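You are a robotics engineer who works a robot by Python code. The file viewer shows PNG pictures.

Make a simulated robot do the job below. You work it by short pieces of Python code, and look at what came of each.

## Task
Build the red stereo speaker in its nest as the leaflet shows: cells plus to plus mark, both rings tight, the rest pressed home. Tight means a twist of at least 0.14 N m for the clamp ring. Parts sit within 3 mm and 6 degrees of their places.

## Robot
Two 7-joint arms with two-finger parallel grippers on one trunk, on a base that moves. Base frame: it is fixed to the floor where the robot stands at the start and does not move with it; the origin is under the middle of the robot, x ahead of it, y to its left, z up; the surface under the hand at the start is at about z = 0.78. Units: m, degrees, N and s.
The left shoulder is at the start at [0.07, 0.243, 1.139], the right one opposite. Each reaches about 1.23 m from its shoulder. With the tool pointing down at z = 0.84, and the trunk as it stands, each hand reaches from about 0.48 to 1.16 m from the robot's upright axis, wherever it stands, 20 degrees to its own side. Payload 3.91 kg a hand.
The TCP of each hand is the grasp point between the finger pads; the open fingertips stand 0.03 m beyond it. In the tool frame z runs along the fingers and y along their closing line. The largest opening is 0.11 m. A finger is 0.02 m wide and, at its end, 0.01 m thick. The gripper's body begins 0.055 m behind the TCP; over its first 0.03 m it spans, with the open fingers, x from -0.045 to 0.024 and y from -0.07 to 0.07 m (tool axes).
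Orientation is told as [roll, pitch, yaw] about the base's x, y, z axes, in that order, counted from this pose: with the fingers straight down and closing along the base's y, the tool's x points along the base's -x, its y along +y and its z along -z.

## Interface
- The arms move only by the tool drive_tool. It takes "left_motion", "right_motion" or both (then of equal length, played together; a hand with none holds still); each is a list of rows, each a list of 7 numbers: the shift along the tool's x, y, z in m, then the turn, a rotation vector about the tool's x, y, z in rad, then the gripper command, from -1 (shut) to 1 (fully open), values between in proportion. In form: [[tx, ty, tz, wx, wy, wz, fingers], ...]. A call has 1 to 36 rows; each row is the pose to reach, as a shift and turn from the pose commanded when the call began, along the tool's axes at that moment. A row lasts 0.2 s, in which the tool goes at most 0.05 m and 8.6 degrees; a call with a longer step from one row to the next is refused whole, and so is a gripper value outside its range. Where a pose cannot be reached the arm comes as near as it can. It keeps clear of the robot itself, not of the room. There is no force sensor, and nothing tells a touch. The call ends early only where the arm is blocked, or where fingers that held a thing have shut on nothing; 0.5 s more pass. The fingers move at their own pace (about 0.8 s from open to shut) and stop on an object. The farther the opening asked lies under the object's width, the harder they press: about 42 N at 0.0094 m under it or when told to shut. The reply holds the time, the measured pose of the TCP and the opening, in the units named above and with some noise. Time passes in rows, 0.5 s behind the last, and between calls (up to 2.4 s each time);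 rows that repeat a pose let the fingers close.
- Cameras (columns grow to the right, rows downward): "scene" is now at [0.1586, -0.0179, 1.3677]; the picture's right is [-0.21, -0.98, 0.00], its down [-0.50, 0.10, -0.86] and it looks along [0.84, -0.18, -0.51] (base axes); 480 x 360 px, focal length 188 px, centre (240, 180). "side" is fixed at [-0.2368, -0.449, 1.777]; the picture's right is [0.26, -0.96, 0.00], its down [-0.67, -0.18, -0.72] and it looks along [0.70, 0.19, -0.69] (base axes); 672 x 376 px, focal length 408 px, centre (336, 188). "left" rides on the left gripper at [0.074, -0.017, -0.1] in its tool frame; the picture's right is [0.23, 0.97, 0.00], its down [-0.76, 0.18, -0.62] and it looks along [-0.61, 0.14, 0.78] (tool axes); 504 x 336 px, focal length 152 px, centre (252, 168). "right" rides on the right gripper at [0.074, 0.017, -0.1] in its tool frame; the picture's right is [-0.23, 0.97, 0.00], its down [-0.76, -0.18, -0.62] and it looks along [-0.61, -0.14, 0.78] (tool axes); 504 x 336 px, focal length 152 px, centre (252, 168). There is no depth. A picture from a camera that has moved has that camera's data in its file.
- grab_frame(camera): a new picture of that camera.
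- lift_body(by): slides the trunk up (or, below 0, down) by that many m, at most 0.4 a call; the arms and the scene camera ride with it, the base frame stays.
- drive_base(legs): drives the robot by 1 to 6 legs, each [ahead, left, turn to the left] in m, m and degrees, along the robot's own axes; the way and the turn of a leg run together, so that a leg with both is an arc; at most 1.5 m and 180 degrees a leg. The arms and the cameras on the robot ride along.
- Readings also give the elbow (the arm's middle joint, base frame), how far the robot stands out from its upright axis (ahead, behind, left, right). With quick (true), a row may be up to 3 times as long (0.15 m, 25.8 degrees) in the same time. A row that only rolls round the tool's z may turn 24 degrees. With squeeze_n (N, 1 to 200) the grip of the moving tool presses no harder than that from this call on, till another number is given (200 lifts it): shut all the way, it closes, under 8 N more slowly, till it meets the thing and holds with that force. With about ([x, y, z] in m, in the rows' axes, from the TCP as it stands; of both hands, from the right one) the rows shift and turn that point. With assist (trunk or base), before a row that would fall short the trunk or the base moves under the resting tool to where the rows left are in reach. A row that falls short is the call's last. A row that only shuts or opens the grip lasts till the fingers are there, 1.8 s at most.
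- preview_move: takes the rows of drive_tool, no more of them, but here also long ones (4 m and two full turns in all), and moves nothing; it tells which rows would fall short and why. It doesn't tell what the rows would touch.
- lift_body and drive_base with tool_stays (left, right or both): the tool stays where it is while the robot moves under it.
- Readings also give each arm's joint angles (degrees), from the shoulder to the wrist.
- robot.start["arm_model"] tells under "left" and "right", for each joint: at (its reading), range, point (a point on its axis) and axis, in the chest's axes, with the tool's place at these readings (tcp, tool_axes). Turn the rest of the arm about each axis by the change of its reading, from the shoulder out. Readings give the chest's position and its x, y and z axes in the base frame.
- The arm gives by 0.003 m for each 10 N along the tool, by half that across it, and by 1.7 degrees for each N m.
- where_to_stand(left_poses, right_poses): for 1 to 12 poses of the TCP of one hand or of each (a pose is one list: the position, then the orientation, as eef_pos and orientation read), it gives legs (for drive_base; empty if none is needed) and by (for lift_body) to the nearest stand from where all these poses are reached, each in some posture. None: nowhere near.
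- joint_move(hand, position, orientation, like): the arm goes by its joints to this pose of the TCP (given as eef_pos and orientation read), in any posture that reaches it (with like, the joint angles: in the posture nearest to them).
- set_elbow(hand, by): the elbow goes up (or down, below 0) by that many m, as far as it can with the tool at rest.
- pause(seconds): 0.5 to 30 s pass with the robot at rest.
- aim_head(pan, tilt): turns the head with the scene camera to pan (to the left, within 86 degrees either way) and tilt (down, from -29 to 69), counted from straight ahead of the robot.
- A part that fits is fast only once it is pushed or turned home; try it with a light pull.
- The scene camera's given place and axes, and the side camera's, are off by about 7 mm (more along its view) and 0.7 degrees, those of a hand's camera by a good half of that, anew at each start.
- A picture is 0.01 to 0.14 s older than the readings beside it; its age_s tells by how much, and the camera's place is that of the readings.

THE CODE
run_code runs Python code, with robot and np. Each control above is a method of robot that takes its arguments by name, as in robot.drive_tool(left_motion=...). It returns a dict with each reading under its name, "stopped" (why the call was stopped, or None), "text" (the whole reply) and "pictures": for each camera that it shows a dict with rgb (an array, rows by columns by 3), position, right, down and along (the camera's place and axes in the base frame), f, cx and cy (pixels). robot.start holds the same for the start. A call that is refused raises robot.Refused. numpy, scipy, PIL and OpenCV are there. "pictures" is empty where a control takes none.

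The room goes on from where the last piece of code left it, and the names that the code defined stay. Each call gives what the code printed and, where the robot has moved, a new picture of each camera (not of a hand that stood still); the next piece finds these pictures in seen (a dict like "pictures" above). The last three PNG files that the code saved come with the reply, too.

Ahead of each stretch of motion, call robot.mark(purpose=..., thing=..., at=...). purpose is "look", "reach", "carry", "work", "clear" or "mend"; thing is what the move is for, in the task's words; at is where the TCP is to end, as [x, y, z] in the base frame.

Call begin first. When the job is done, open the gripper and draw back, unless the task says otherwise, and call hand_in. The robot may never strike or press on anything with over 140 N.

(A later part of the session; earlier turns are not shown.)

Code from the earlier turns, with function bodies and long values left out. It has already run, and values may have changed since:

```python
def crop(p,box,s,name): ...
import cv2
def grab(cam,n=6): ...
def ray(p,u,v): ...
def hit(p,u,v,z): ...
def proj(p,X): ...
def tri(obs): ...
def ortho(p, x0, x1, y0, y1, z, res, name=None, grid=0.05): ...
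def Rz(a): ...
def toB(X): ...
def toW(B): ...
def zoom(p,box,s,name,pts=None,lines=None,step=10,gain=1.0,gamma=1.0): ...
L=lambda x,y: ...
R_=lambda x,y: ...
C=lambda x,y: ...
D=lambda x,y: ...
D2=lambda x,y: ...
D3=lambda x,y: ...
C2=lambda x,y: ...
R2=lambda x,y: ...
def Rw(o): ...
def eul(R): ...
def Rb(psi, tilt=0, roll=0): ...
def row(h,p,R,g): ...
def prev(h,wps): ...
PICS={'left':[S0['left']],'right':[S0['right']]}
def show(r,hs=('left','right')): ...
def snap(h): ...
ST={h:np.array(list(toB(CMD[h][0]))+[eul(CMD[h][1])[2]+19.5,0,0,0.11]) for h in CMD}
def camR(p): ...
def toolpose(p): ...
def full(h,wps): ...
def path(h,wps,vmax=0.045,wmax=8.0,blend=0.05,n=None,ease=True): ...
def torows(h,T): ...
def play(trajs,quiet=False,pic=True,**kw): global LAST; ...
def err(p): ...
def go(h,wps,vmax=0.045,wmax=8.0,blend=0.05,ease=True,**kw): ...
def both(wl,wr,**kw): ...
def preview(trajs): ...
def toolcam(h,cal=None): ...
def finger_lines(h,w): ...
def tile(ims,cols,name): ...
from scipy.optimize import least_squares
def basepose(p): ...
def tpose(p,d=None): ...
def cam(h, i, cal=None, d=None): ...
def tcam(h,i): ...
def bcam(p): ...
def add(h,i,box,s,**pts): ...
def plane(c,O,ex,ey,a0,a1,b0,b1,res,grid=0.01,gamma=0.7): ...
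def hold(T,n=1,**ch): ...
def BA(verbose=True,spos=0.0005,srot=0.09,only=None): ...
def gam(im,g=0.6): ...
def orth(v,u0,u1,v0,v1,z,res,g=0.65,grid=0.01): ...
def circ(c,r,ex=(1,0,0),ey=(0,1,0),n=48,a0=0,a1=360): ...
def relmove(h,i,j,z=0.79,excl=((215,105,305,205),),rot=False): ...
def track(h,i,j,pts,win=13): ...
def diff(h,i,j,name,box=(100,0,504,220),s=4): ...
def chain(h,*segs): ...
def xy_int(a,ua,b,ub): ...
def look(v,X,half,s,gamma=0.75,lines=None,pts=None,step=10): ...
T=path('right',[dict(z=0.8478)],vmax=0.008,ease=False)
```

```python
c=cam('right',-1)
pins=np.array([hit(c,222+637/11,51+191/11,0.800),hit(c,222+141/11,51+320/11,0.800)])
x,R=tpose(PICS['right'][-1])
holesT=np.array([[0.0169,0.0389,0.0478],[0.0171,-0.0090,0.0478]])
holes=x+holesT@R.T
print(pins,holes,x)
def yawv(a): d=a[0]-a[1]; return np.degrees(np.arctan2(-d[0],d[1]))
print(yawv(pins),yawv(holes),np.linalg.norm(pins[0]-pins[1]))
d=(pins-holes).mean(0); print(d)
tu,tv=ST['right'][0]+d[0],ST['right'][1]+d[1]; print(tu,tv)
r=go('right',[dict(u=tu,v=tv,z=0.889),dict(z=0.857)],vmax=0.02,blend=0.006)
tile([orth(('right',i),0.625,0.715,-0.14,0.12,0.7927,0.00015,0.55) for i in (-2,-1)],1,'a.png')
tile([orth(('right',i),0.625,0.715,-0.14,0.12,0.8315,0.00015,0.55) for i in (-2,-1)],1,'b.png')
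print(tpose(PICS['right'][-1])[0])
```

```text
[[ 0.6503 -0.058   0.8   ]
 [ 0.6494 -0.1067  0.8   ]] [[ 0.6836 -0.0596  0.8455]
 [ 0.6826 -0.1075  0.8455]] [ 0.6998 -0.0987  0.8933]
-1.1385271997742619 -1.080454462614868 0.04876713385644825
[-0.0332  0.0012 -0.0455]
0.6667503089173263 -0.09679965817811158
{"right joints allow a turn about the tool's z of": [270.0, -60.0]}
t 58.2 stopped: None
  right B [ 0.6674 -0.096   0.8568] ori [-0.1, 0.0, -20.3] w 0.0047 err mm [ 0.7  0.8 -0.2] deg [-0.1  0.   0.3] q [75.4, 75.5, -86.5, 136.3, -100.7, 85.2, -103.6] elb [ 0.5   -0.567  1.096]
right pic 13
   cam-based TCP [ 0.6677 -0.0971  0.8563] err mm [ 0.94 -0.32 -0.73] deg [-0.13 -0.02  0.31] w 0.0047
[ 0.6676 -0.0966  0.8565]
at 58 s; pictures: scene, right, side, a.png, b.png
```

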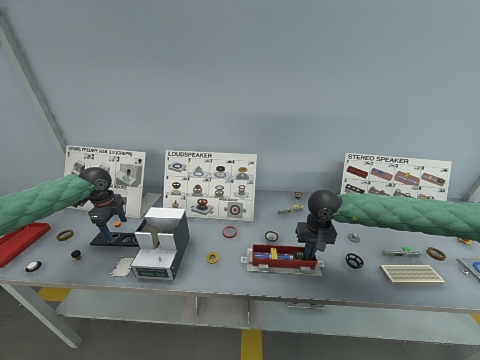

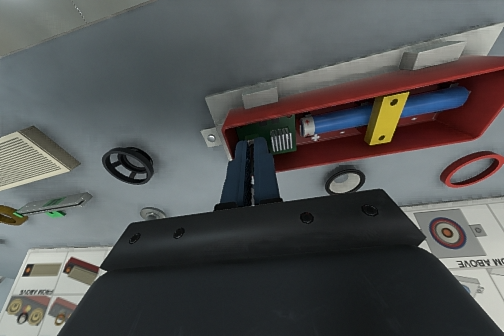

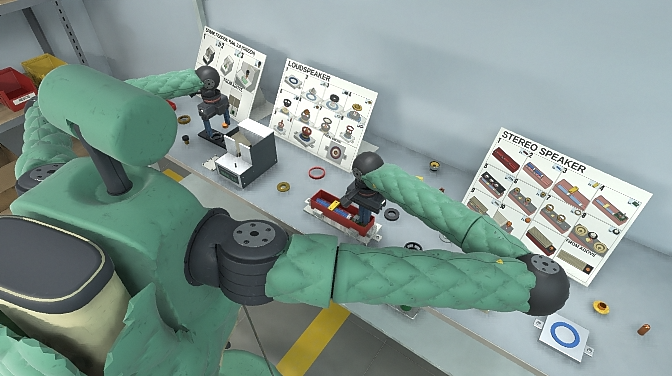

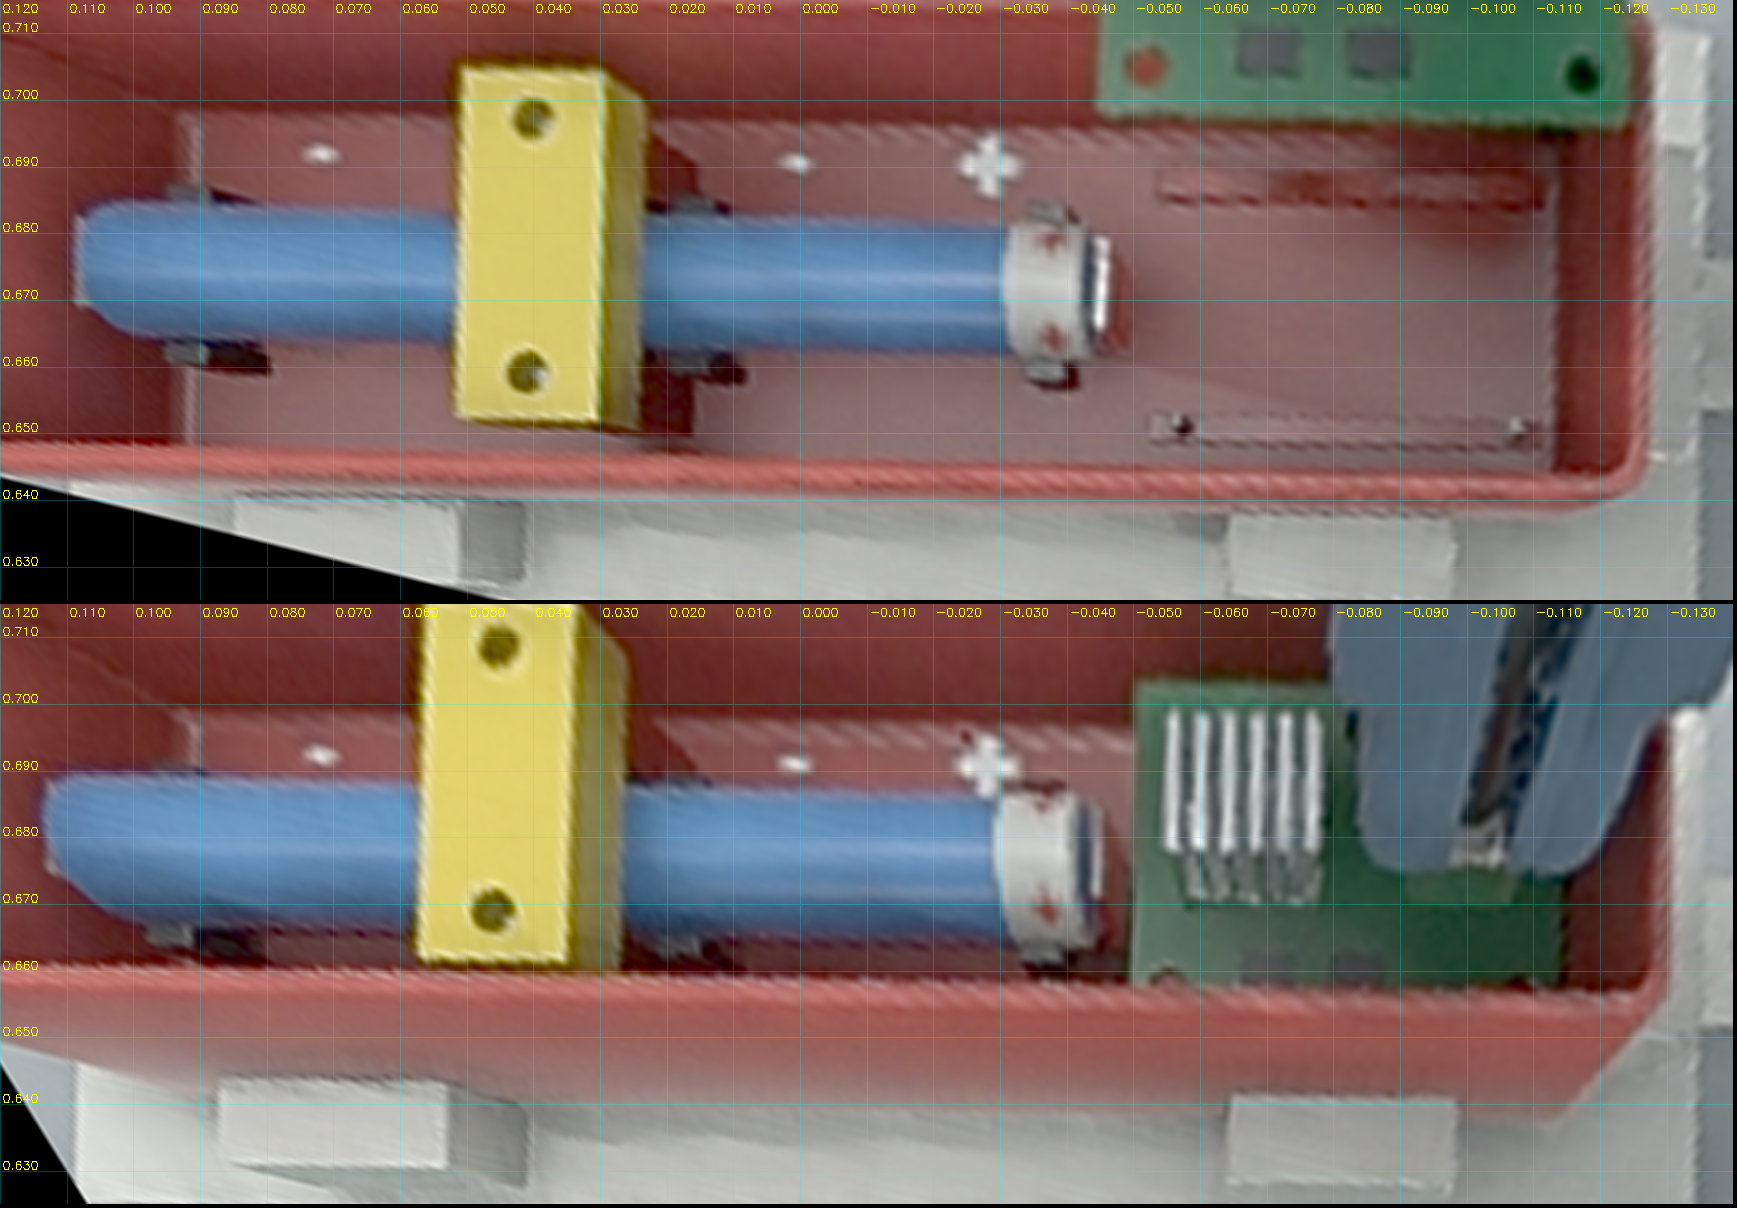

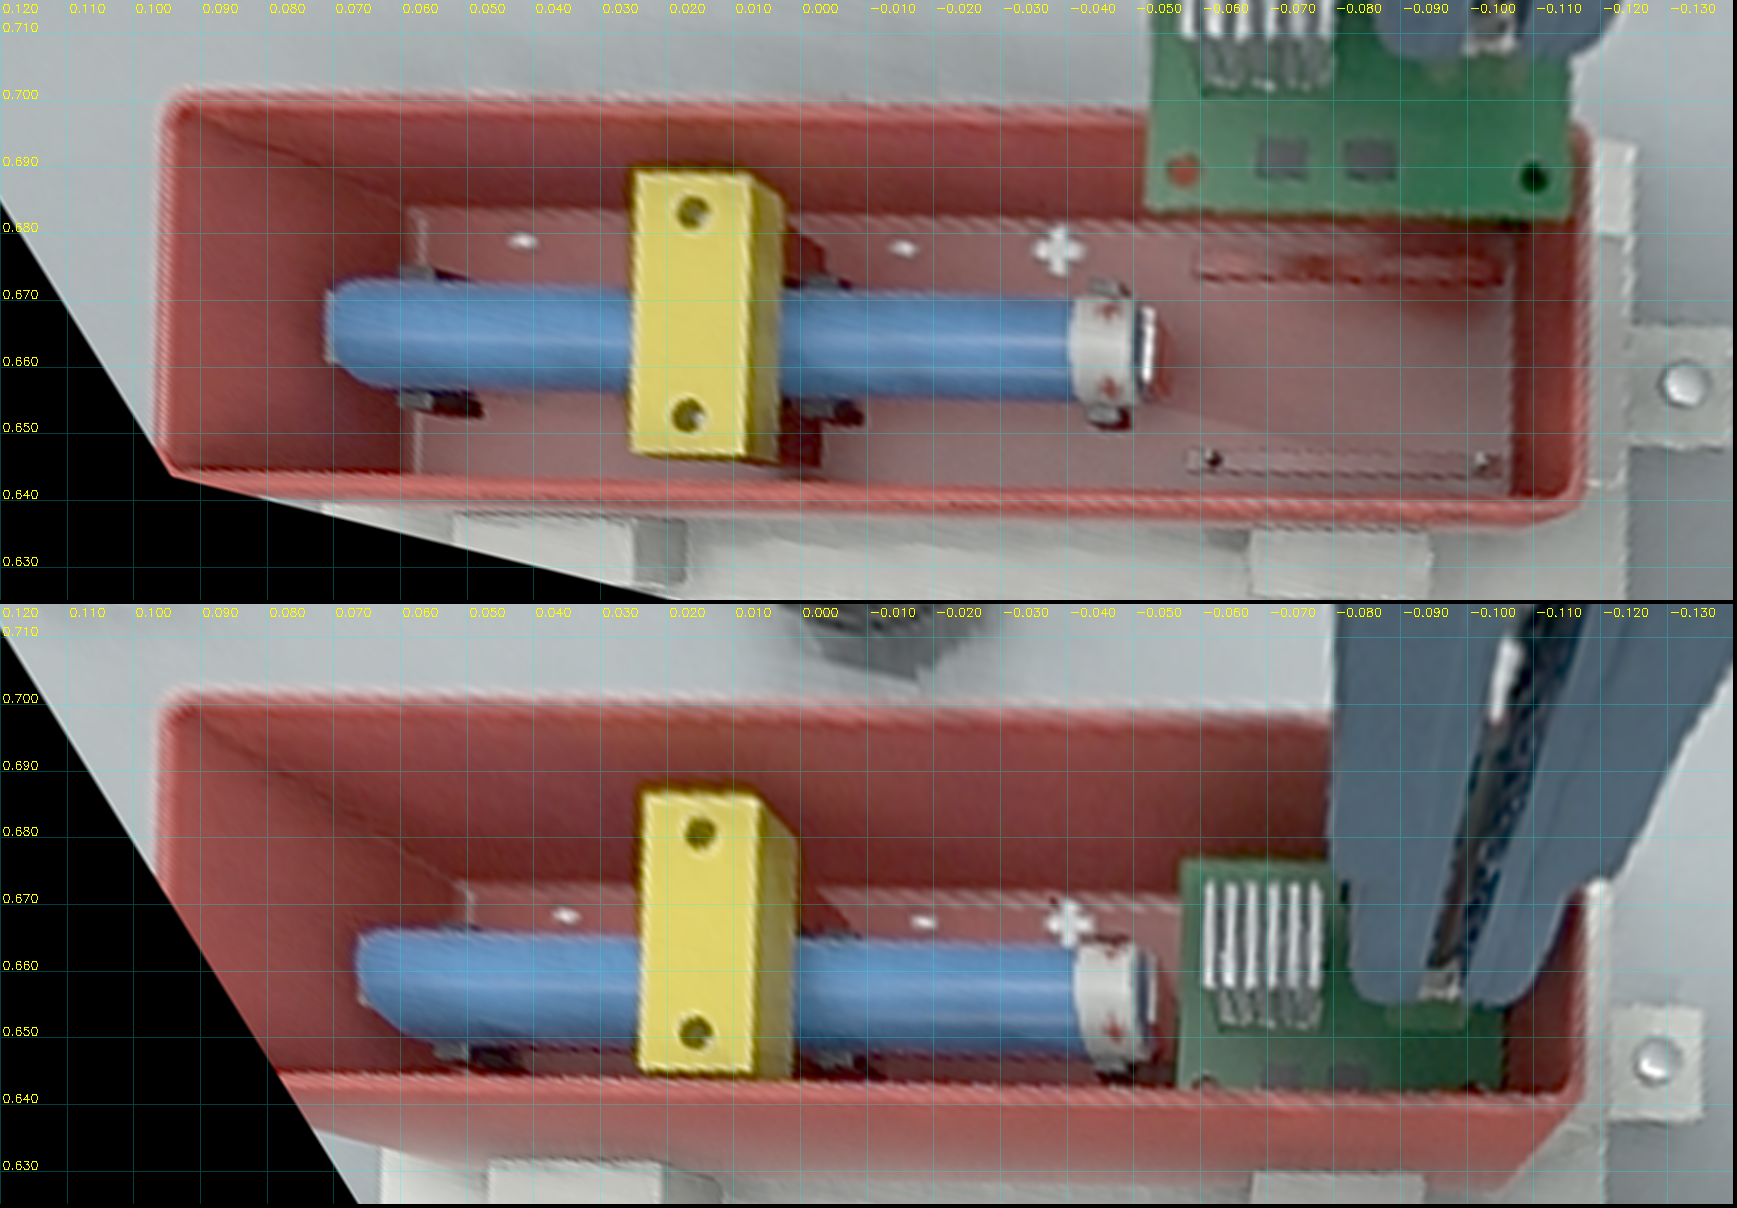

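```python
robot.mark(purpose='work',thing='amplifier board',at=list(toW([0.6667,-0.0974,0.8445])))
r=go('right',[dict(du=-0.0002,dv=-0.0005,z=0.854),dict(z=0.8375)],vmax=0.004,ease=False); PICS['right'][-1]['contact']=True
tile([plane(tcam('right',i),[0,0,0.047],[0,1,0],[-1,0,0],-0.025,0.06,-0.04,0.04,0.0001) for i in (-2,-1)],2,'a.png')
```

```text
{"right joints allow a turn about the tool's z of": [270.0, -70.0]}
t 59.3 stopped: None
  right B [ 0.6667 -0.097   0.8467] ori [0.0, -0.1, -20.3] w 0.0047 err mm [0.2 0.3 9.2] deg [-0.  -0.1  0.3] q [74.3, 75.3, -86.8, 135.8, -101.8, 84.3, -103.8] elb [ 0.499 -0.572  1.093]
right pic 14
   cam-based TCP [ 0.6674 -0.0977  0.8477] err mm [ 0.81 -0.42 10.15] deg [-0.04 -0.19  0.13] w 0.0047
at 59 s; pictures: scene, right, side, a.png
```

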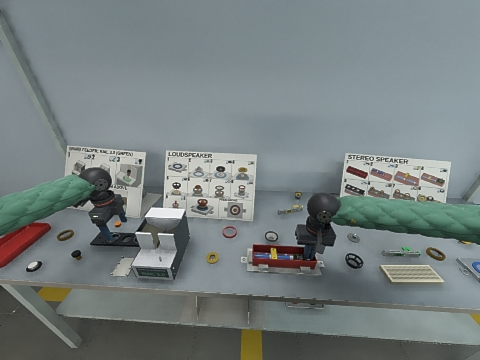

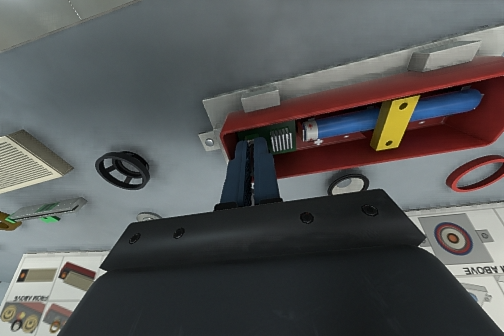

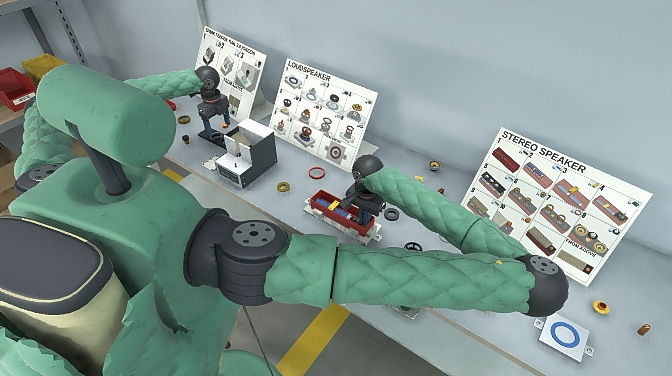

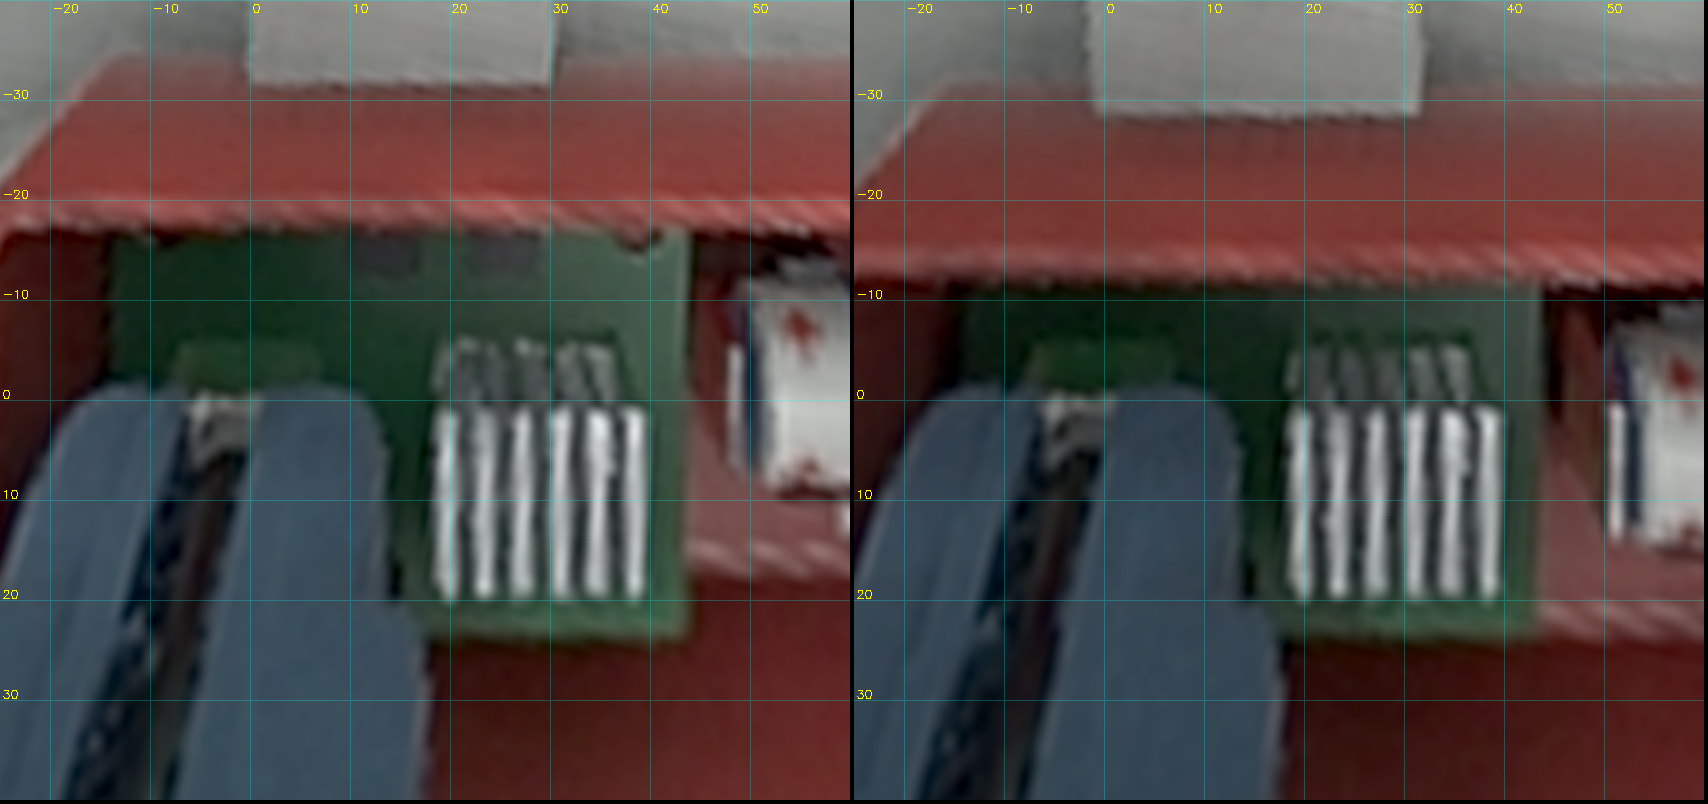

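```python
r=go('right',[dict(z=0.8497)],vmax=0.007,ease=False); PICS['right'][-1]['contact']=True
relmove('right',-2,-1,excl=((215,50,504,205),))
diff('right',-2,-1,'a.png',box=(0,20,504,240),s=3.4);
```

```text
{"right joints allow a turn about the tool's z of": [270.0, -60.0]}
t 60.2 stopped: None
  right B [ 0.668  -0.0971  0.85  ] ori [-0.1, 0.0, -20.3] w 0.0047 err mm [1.5 0.2 0.3] deg [-0.1  0.   0.3] q [74.5, 75.4, -86.4, 136.1, -101.5, 84.8, -103.6] elb [ 0.498 -0.569  1.096]
right pic 15
   cam-based TCP [ 0.6685 -0.0962  0.8496] err mm [ 1.93  1.1  -0.08] deg [-0.21 -0.12  0.22] w 0.0047
   seen move mm [ 0.15 -0.24  3.1 ] n 59 med res 0.15
at 60 s; pictures: scene, side, a.png
```

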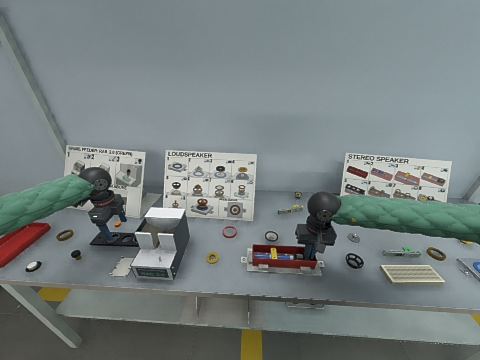

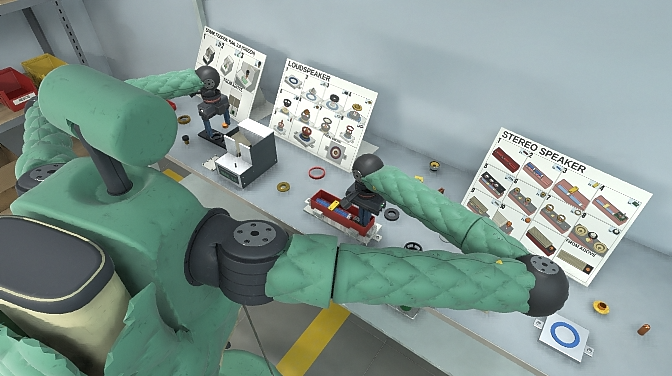

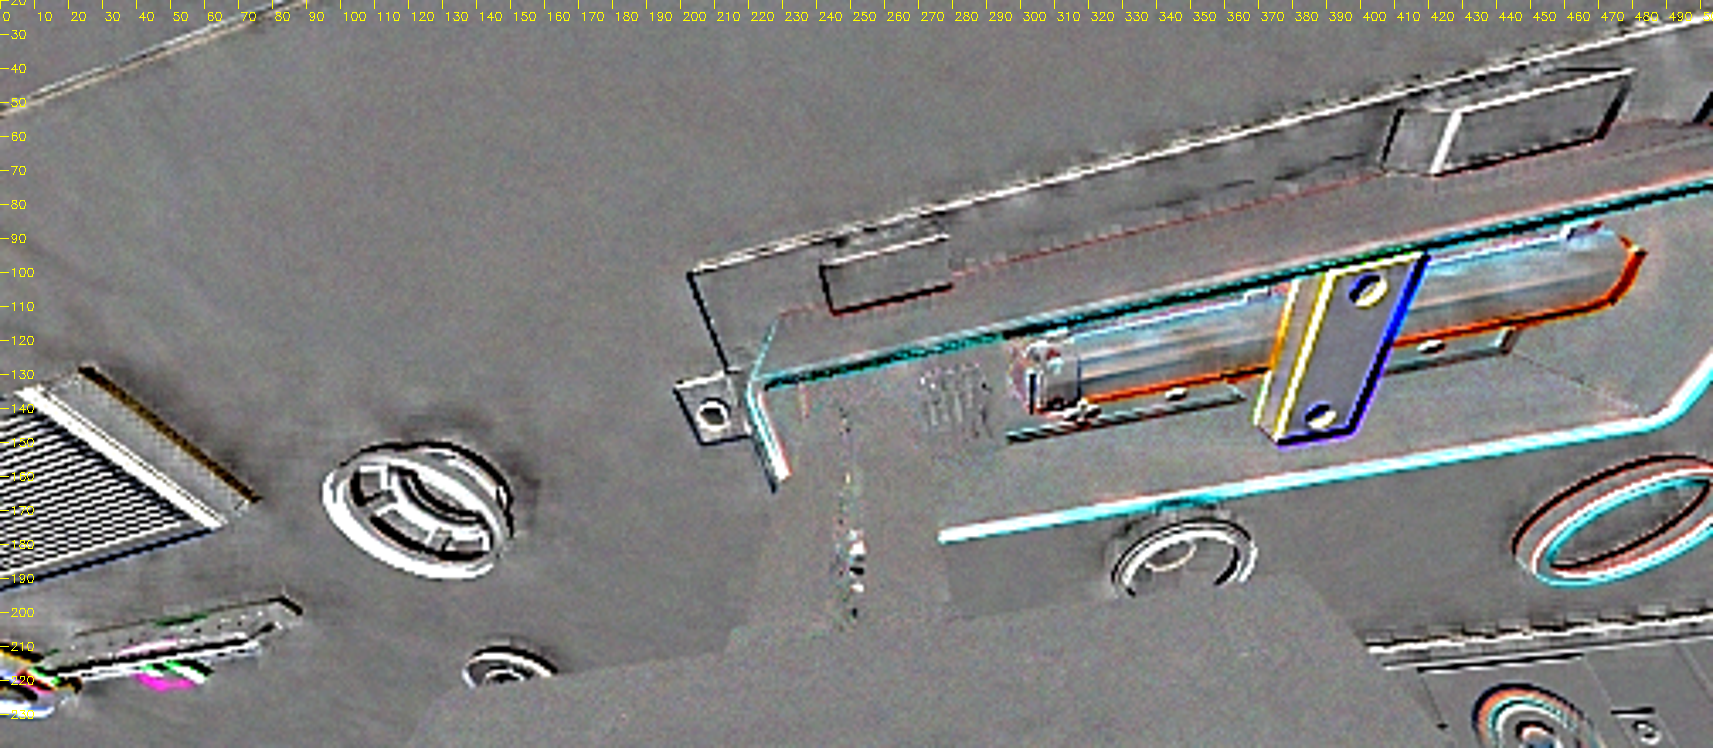

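```python
def patch(c,X,half,res,n=(0,0,1)):
    a=np.arange(-half,half+res/2,res);A,B=np.meshgrid(a,a,indexing='ij')
    W=np.array(X)+np.stack([A,B,0*A],-1); uv=proj(c,W).astype(np.float32)-.5
    return cv2.remap(c['rgb'],uv[...,0],uv[...,1],cv2.INTER_CUBIC).astype(np.float32)
def match(ref,v,X,half=0.006,search=0.003,res=0.0001,chan=1):
    t=patch(cam(*ref),X,half,res)[...,chan]; s=patch(cam(*v),X,half+search,res)[...,chan]
    m=cv2.matchTemplate(s,t,cv2.TM_CCOEFF_NORMED); i,j=np.unravel_index(m.argmax(),m.shape)
    d=(np.array([i,j])-(np.array(m.shape)-1)/2)*res
    return proj(cam(*v),np.array(X)+[d[0],d[1],0]),d,m.max()
HF={'m1':([0.692,0.0718,0.7927],0.003),'m2':([0.6906,0.0005,0.7927],0.003),'p2':([0.690,-0.0285,0.7927],0.004),'cF':([0.654,0.0220,0.8235],0.004),'cB':([0.686,0.0214,0.8235],0.004)}
NF={'nR':([0.667,-0.147,0.782],0.007),'nFR':([0.6225,-0.1345,0.788],0.004),'bR1':([0.6375,-0.0655,0.7975],0.003),'bR2':([0.637,-0.0975,0.7975],0.003),'bL1':([0.640,0.046,0.7975],0.003)}
for i in (13,14,15):
    print(i)
    for k,(X,hf) in {**HF,**NF}.items():
        uv,d,sc_=match(('right',12),('right',i),X,hf); print('  ',k,(d*1000).round(1),round(float(sc_),2),end='')
    print()
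relmove('right',13,15,excl=((215,50,504,205),)); relmove('right',13,14,excl=((215,50,504,205),))
tile([orth(('right',i),0.64,0.70,-0.12,-0.04,0.7967,0.0001,0.55) for i in (5,6,12,0)],2,'a.png')
tile([orth(('right',i),1.04,1.10,-0.04,0.04,0.7812,0.0001,0.7) for i in (10,11,3,2)],2,'b.png')
```

```text
13
   m1 [0.3 0.1] 0.99   m2 [0.4 0.3] 0.97   p2 [0.5 0.3] 0.98   cF [0.4 0.1] 0.96   cB [0.3 0.1] 0.98   nR [0.9 0.1] 0.86   nFR [0.4 0.1] 0.98   bR1 [ 2.2 -0.3] 0.93   bR2 [ 2.6 -0.5] 0.88   bL1 [1.9 1.7] 0.81
14
   m1 [ 0.6 -0.2] 0.98   m2 [ 0.6 -0.1] 0.97   p2 [ 0.8 -0.2] 0.96   cF [ 0.4 -0.3] 0.96   cB [ 0.5 -0.3] 0.97   nR [ 0.7 -0.9] 0.81   nFR [-0.3 -0.7] 0.95   bR1 [ 2.3 -0.2] 0.92   bR2 [ 2.5 -0.8] 0.87   bL1 [0.1 1.9] 0.81
15
   m1 [1.5 1. ] 0.98   m2 [1.7 0.9] 0.97   p2 [2.  0.8] 0.97   cF [1.4 0.9] 0.97   cB [1.5 0.9] 0.98   nR [ 1.4 -0.1] 0.8   nFR [0.7 0.3] 0.97   bR1 [3.  0.7] 0.92   bR2 [3.  0.1] 0.87   bL1 [3.  2.9] 0.81
   seen move mm [ 0.24 -0.25 -7.49] n 57 med res 0.19
   seen move mm [ -0.06   0.28 -10.43] n 57 med res 0.42
at 60 s; pictures: a.png, b.png
```

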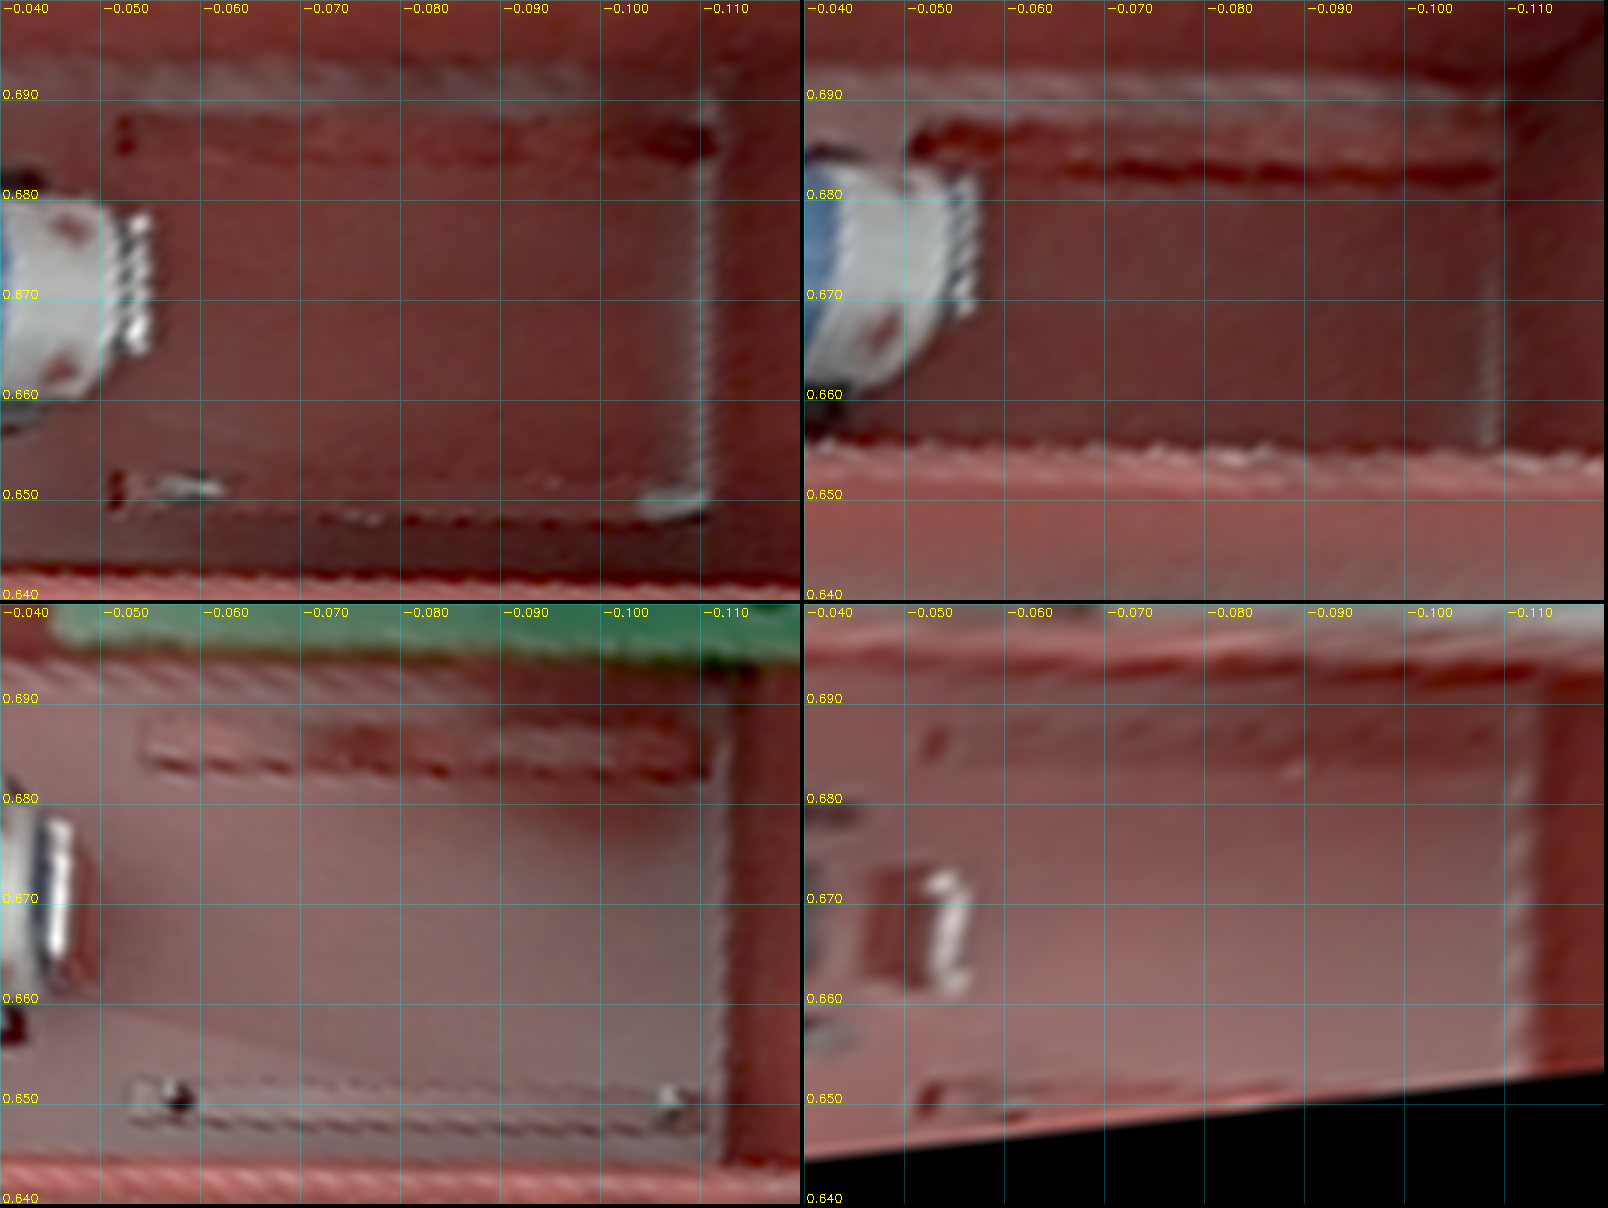

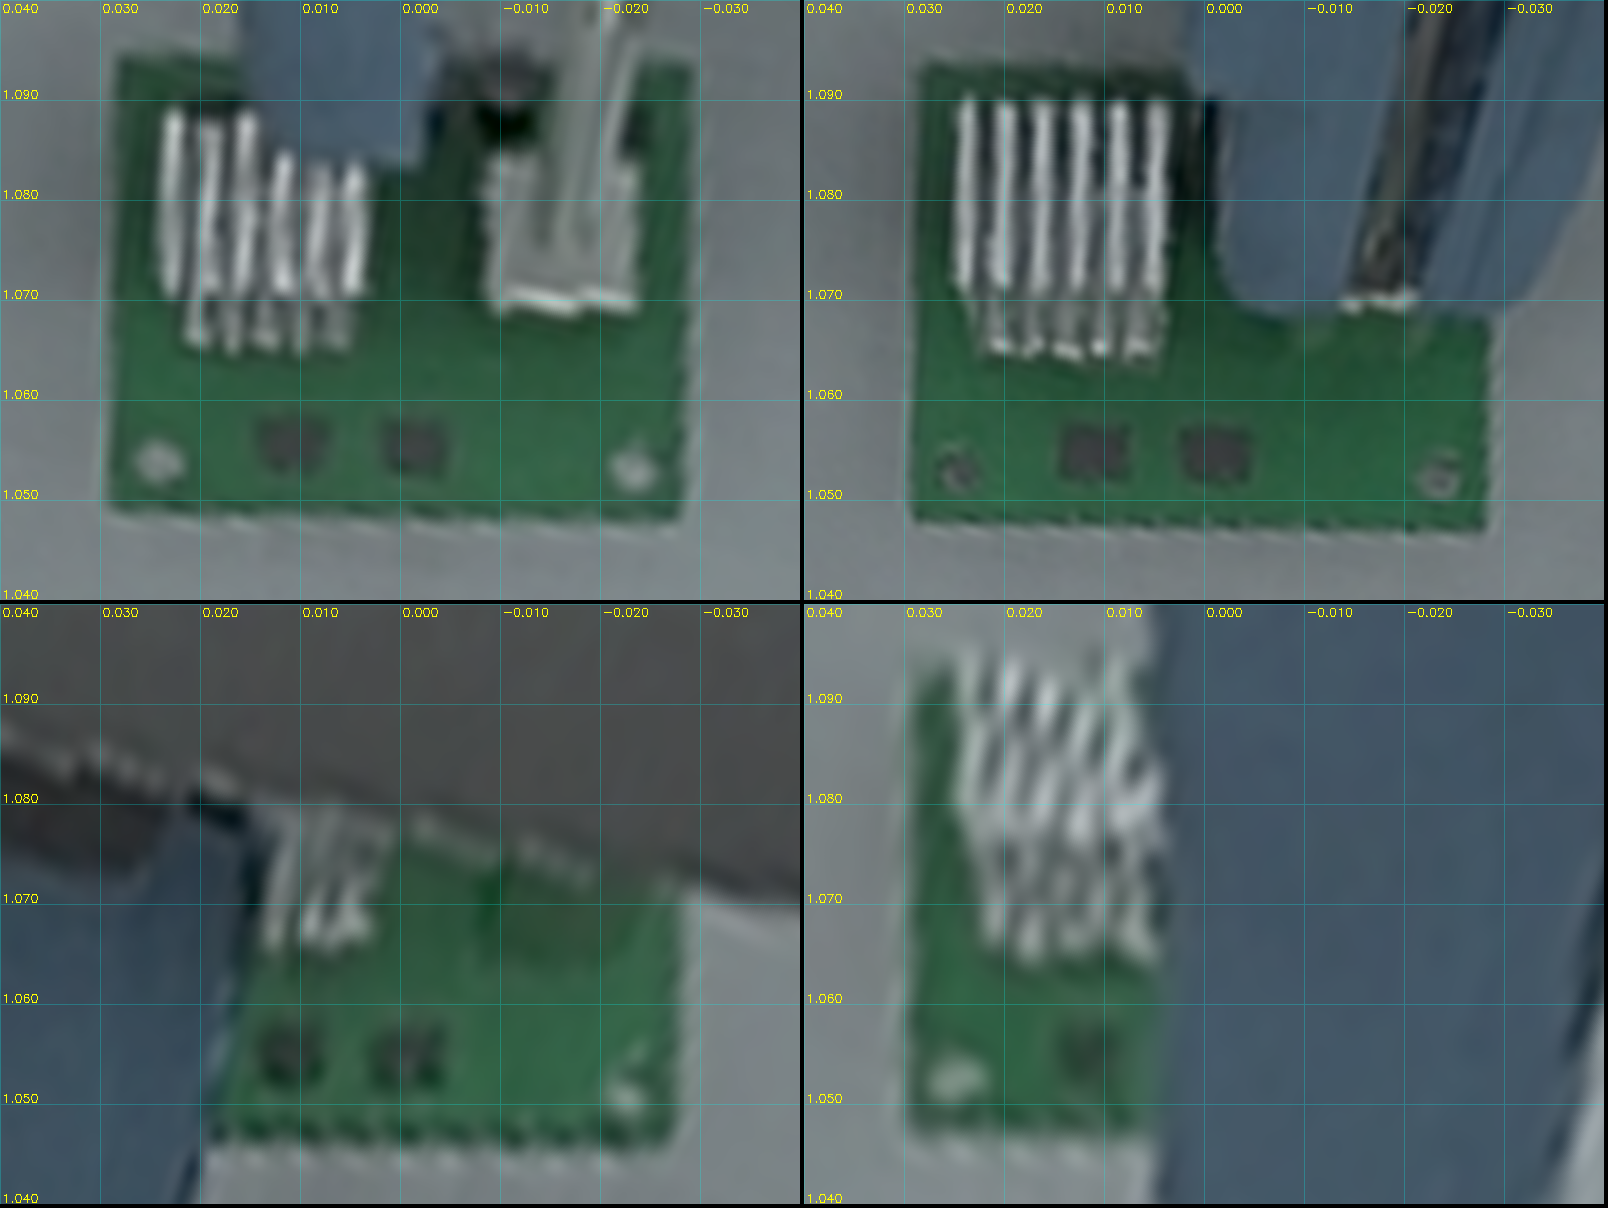

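```python
robot.mark(purpose='work',thing='amplifier board',at=list(toW([0.6667,-0.0974,0.8463])))
r=go('right',[dict(z=0.857,du=-0.0002,dv=0.0002)],vmax=0.005,ease=False)
r=go('right',[dict(z=0.8340)],vmax=0.004,ease=False); PICS['right'][-1]['contact']=True
relmove('right',14,-1,excl=((215,50,504,205),))
diff('right',14,-1,'a.png',box=(0,20,504,240),s=3.4);
```

```text
{"right joints allow a turn about the tool's z of": [270.0, -60.0]}
t 60.9 stopped: None
  right B [ 0.6664 -0.0958  0.8562] ori [-0.1, 0.0, -20.3] w 0.0047 err mm [ 0.1  1.3 -0.8] deg [-0.1  0.   0.3] q [74.9, 75.5, -85.9, 136.3, -100.7, 85.4, -103.6] elb [ 0.501 -0.57   1.097]
right pic 16
   cam-based TCP [ 0.6681 -0.096   0.8574] err mm [1.74 1.14 0.43] deg [-0.15 -0.06  0.33] w 0.0047
{"right joints allow a turn about the tool's z of": [270.0, -70.0]}
t 62.4 stopped: None
  right B [ 0.668  -0.0968  0.8457] ori [0.0, -0.4, -20.4] w 0.0052 err mm [ 1.7  0.3 11.7] deg [-0.01 -0.4   0.2 ] q [75.3, 75.3, -88.2, 135.7, -102.1, 83.8, -103.6] elb [ 0.502 -0.571  1.098]
right pic 17
   cam-based TCP [ 0.6674 -0.0964  0.8456] err mm [ 1.04  0.67 11.56] deg [-0.09 -0.33  0.19] w 0.0052
   seen move mm [ 0.18  0.09 -1.04] n 59 med res 0.12
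at 62 s; pictures: scene, right, side, a.png
```

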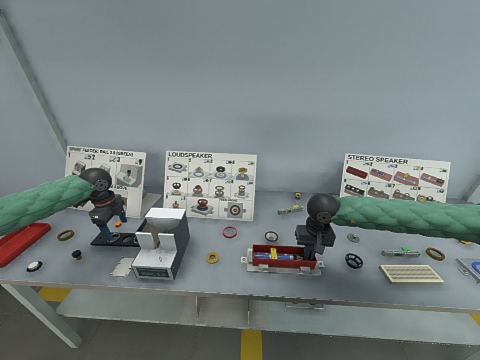

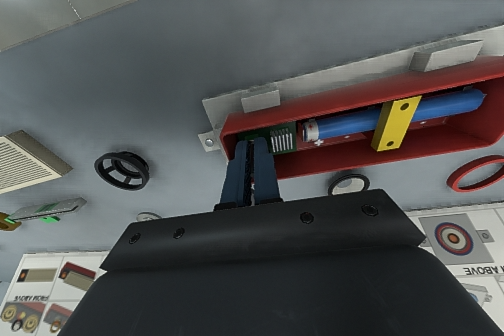

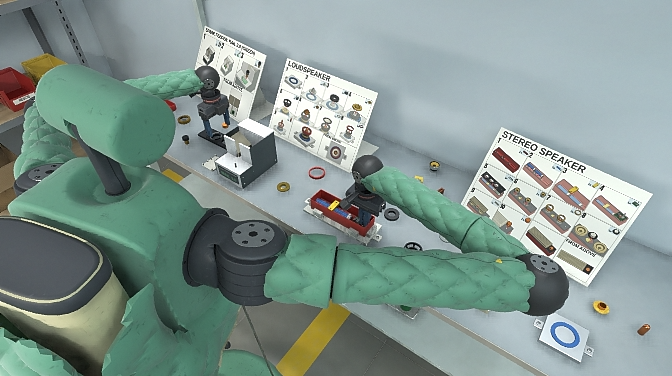

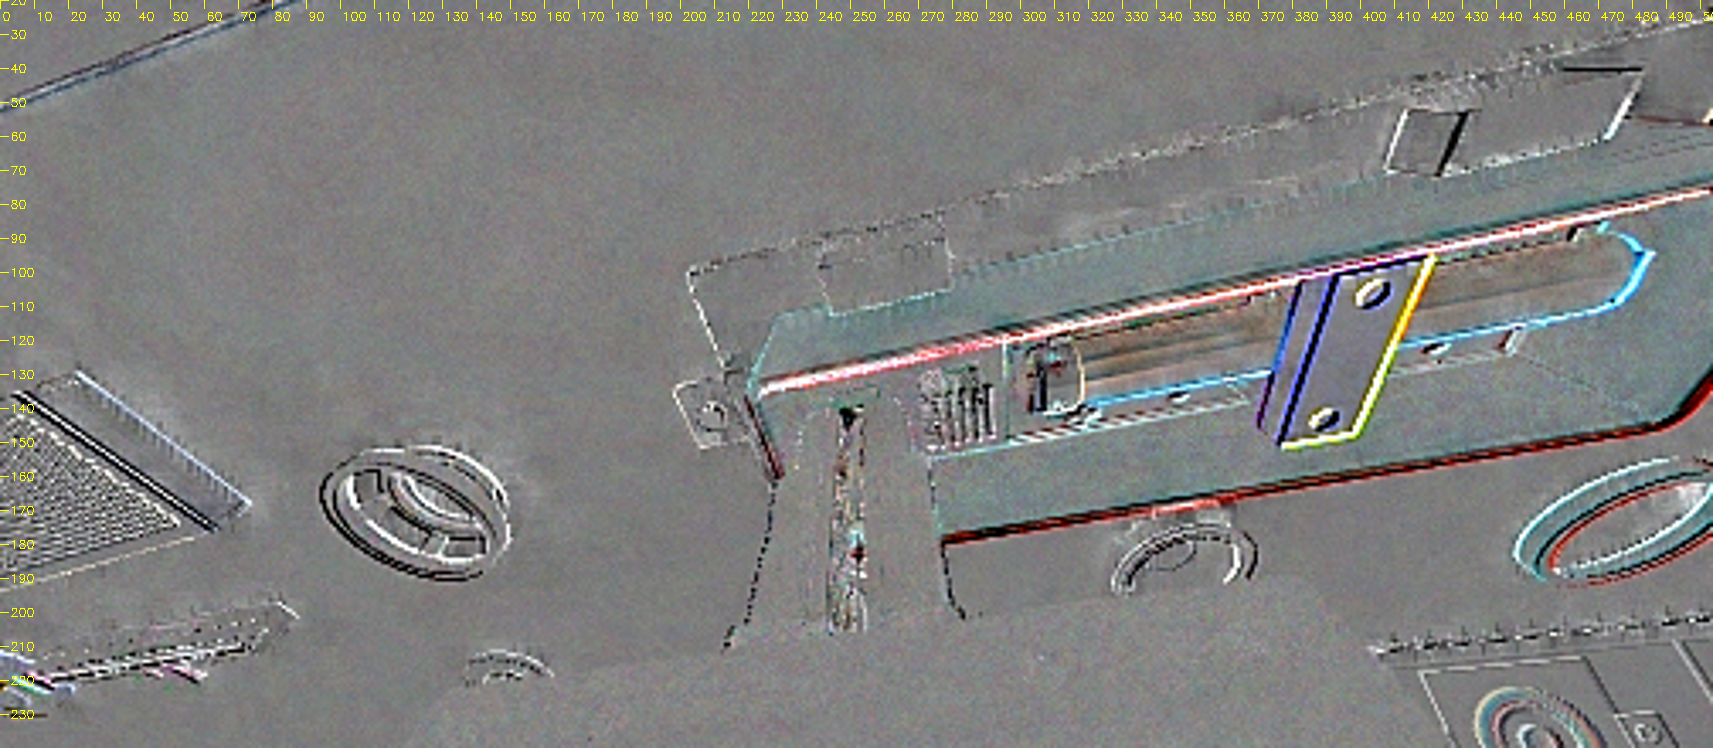

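```python
print(track('right',14,17,[(280,139),(293,148)],win=15))
r=go('right',[dict(z=0.8466)],vmax=0.005,ease=False); PICS['right'][-1]['contact']=True
def relpts(h,i,j,X,win=13):
    c=cam(h,i);X=np.array(X);q=proj(c,X);d=track(h,i,j,q,win)
    o=least_squares(lambda t:(proj(c,X-t)-q-d).ravel(),np.zeros(3),x_scale=1e-3)
    print('   rel move mm',(o.x*1000).round(2),'flow',d.round(2).ravel(),'res',o.fun.std().round(2))
relmove('right',-2,-1,excl=((215,50,504,205),))
relpts('right',-2,-1,[v[0] for v in HF.values()]+[[0.6385,-0.116,0.8315]])
relpts('right',14,15,[v[0] for v in HF.values()]+[[0.6385,-0.116,0.8315]])
diff('right',-2,-1,'a.png',box=(0,20,504,240),s=3.4);
```

```text
[[-0.4782 -0.0364]
 [ 0.226   0.8117]]
{"right joints allow a turn about the tool's z of": [270.0, -60.0]}
t 63.5 stopped: None
  right B [ 0.6674 -0.0959  0.8465] ori [-0.1, -0.1, -20.3] w 0.0047 err mm [ 1.   1.2 -0.1] deg [-0.1 -0.1  0.3] q [75.4, 75.4, -87.9, 136.0, -101.8, 84.2, -103.5] elb [ 0.498 -0.57   1.098]
right pic 18
   cam-based TCP [ 0.667  -0.097   0.8484] err mm [0.65 0.13 1.78] deg [-0.13 -0.03  0.29] w 0.0047
   seen move mm [-0.51 -0.14  0.82] n 65 med res 0.2
   rel move mm [-0.3   0.23 -0.01] flow [-0.32  0.22 -0.11 -0.1  -0.12  0.18 -0.57  0.72 -0.46  0.27 -0.24  0.72] res 0.18
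   rel move mm [-0.37 -0.86  2.68] flow [-1.29 -0.52 -0.69 -0.46 -0.34 -0.71 -1.55 -1.33 -1.23 -1.28  2.02 -1.79] res 0.33
at 63 s; pictures: scene, side, a.png
```

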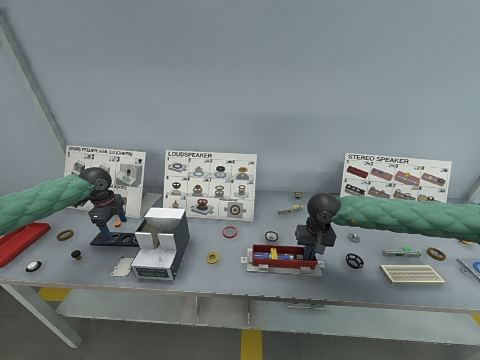

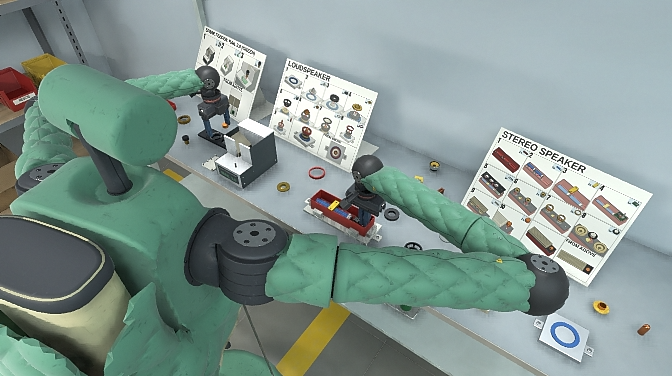

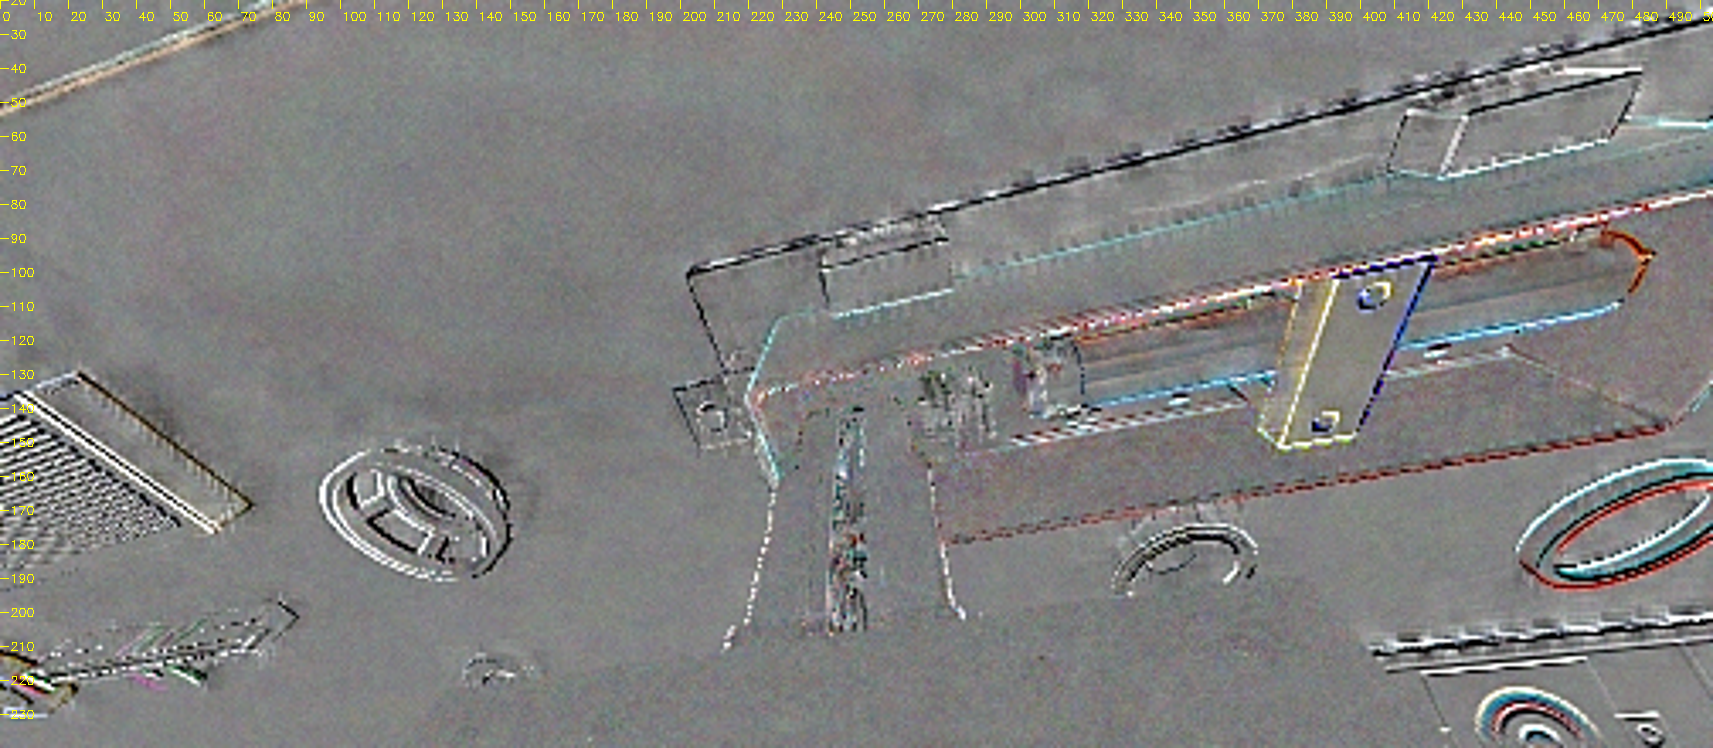

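```python
r=go('right',[dict(z=0.8474)],vmax=0.005,ease=False); PICS['right'][-1]['contact']=True
relmove('right',-2,-1,excl=((215,50,504,205),))
relpts('right',-2,-1,[v[0] for v in HF.values()]+[[0.6385,-0.116,0.8315]])
diff('right',-2,-1,'a.png',box=(0,20,504,240),s=3.4);
```

```text
{"right joints allow a turn about the tool's z of": [270.0, -60.0]}
t 64.0 stopped: None
  right B [ 0.6674 -0.0974  0.847 ] ori [-0.1, -0.1, -20.3] w 0.0047 err mm [ 1.  -0.3 -0.4] deg [-0.1 -0.1  0.3] q [75.5, 75.4, -87.9, 136.1, -101.7, 84.2, -103.5] elb [ 0.498 -0.57   1.098]
right pic 19
   cam-based TCP [ 0.6667 -0.0975  0.8484] err mm [ 0.37 -0.37  0.97] deg [-0.02 -0.05  0.26] w 0.0047
   seen move mm [-0.11 -0.64  1.17] n 74 med res 0.1
   rel move mm [-0.22 -0.54  1.45] flow [-0.74 -0.45 -0.11 -0.28  0.   -0.43 -0.77 -0.49 -0.48 -0.73  1.09 -0.98] res 0.12
at 64 s; pictures: scene, side, a.png
```

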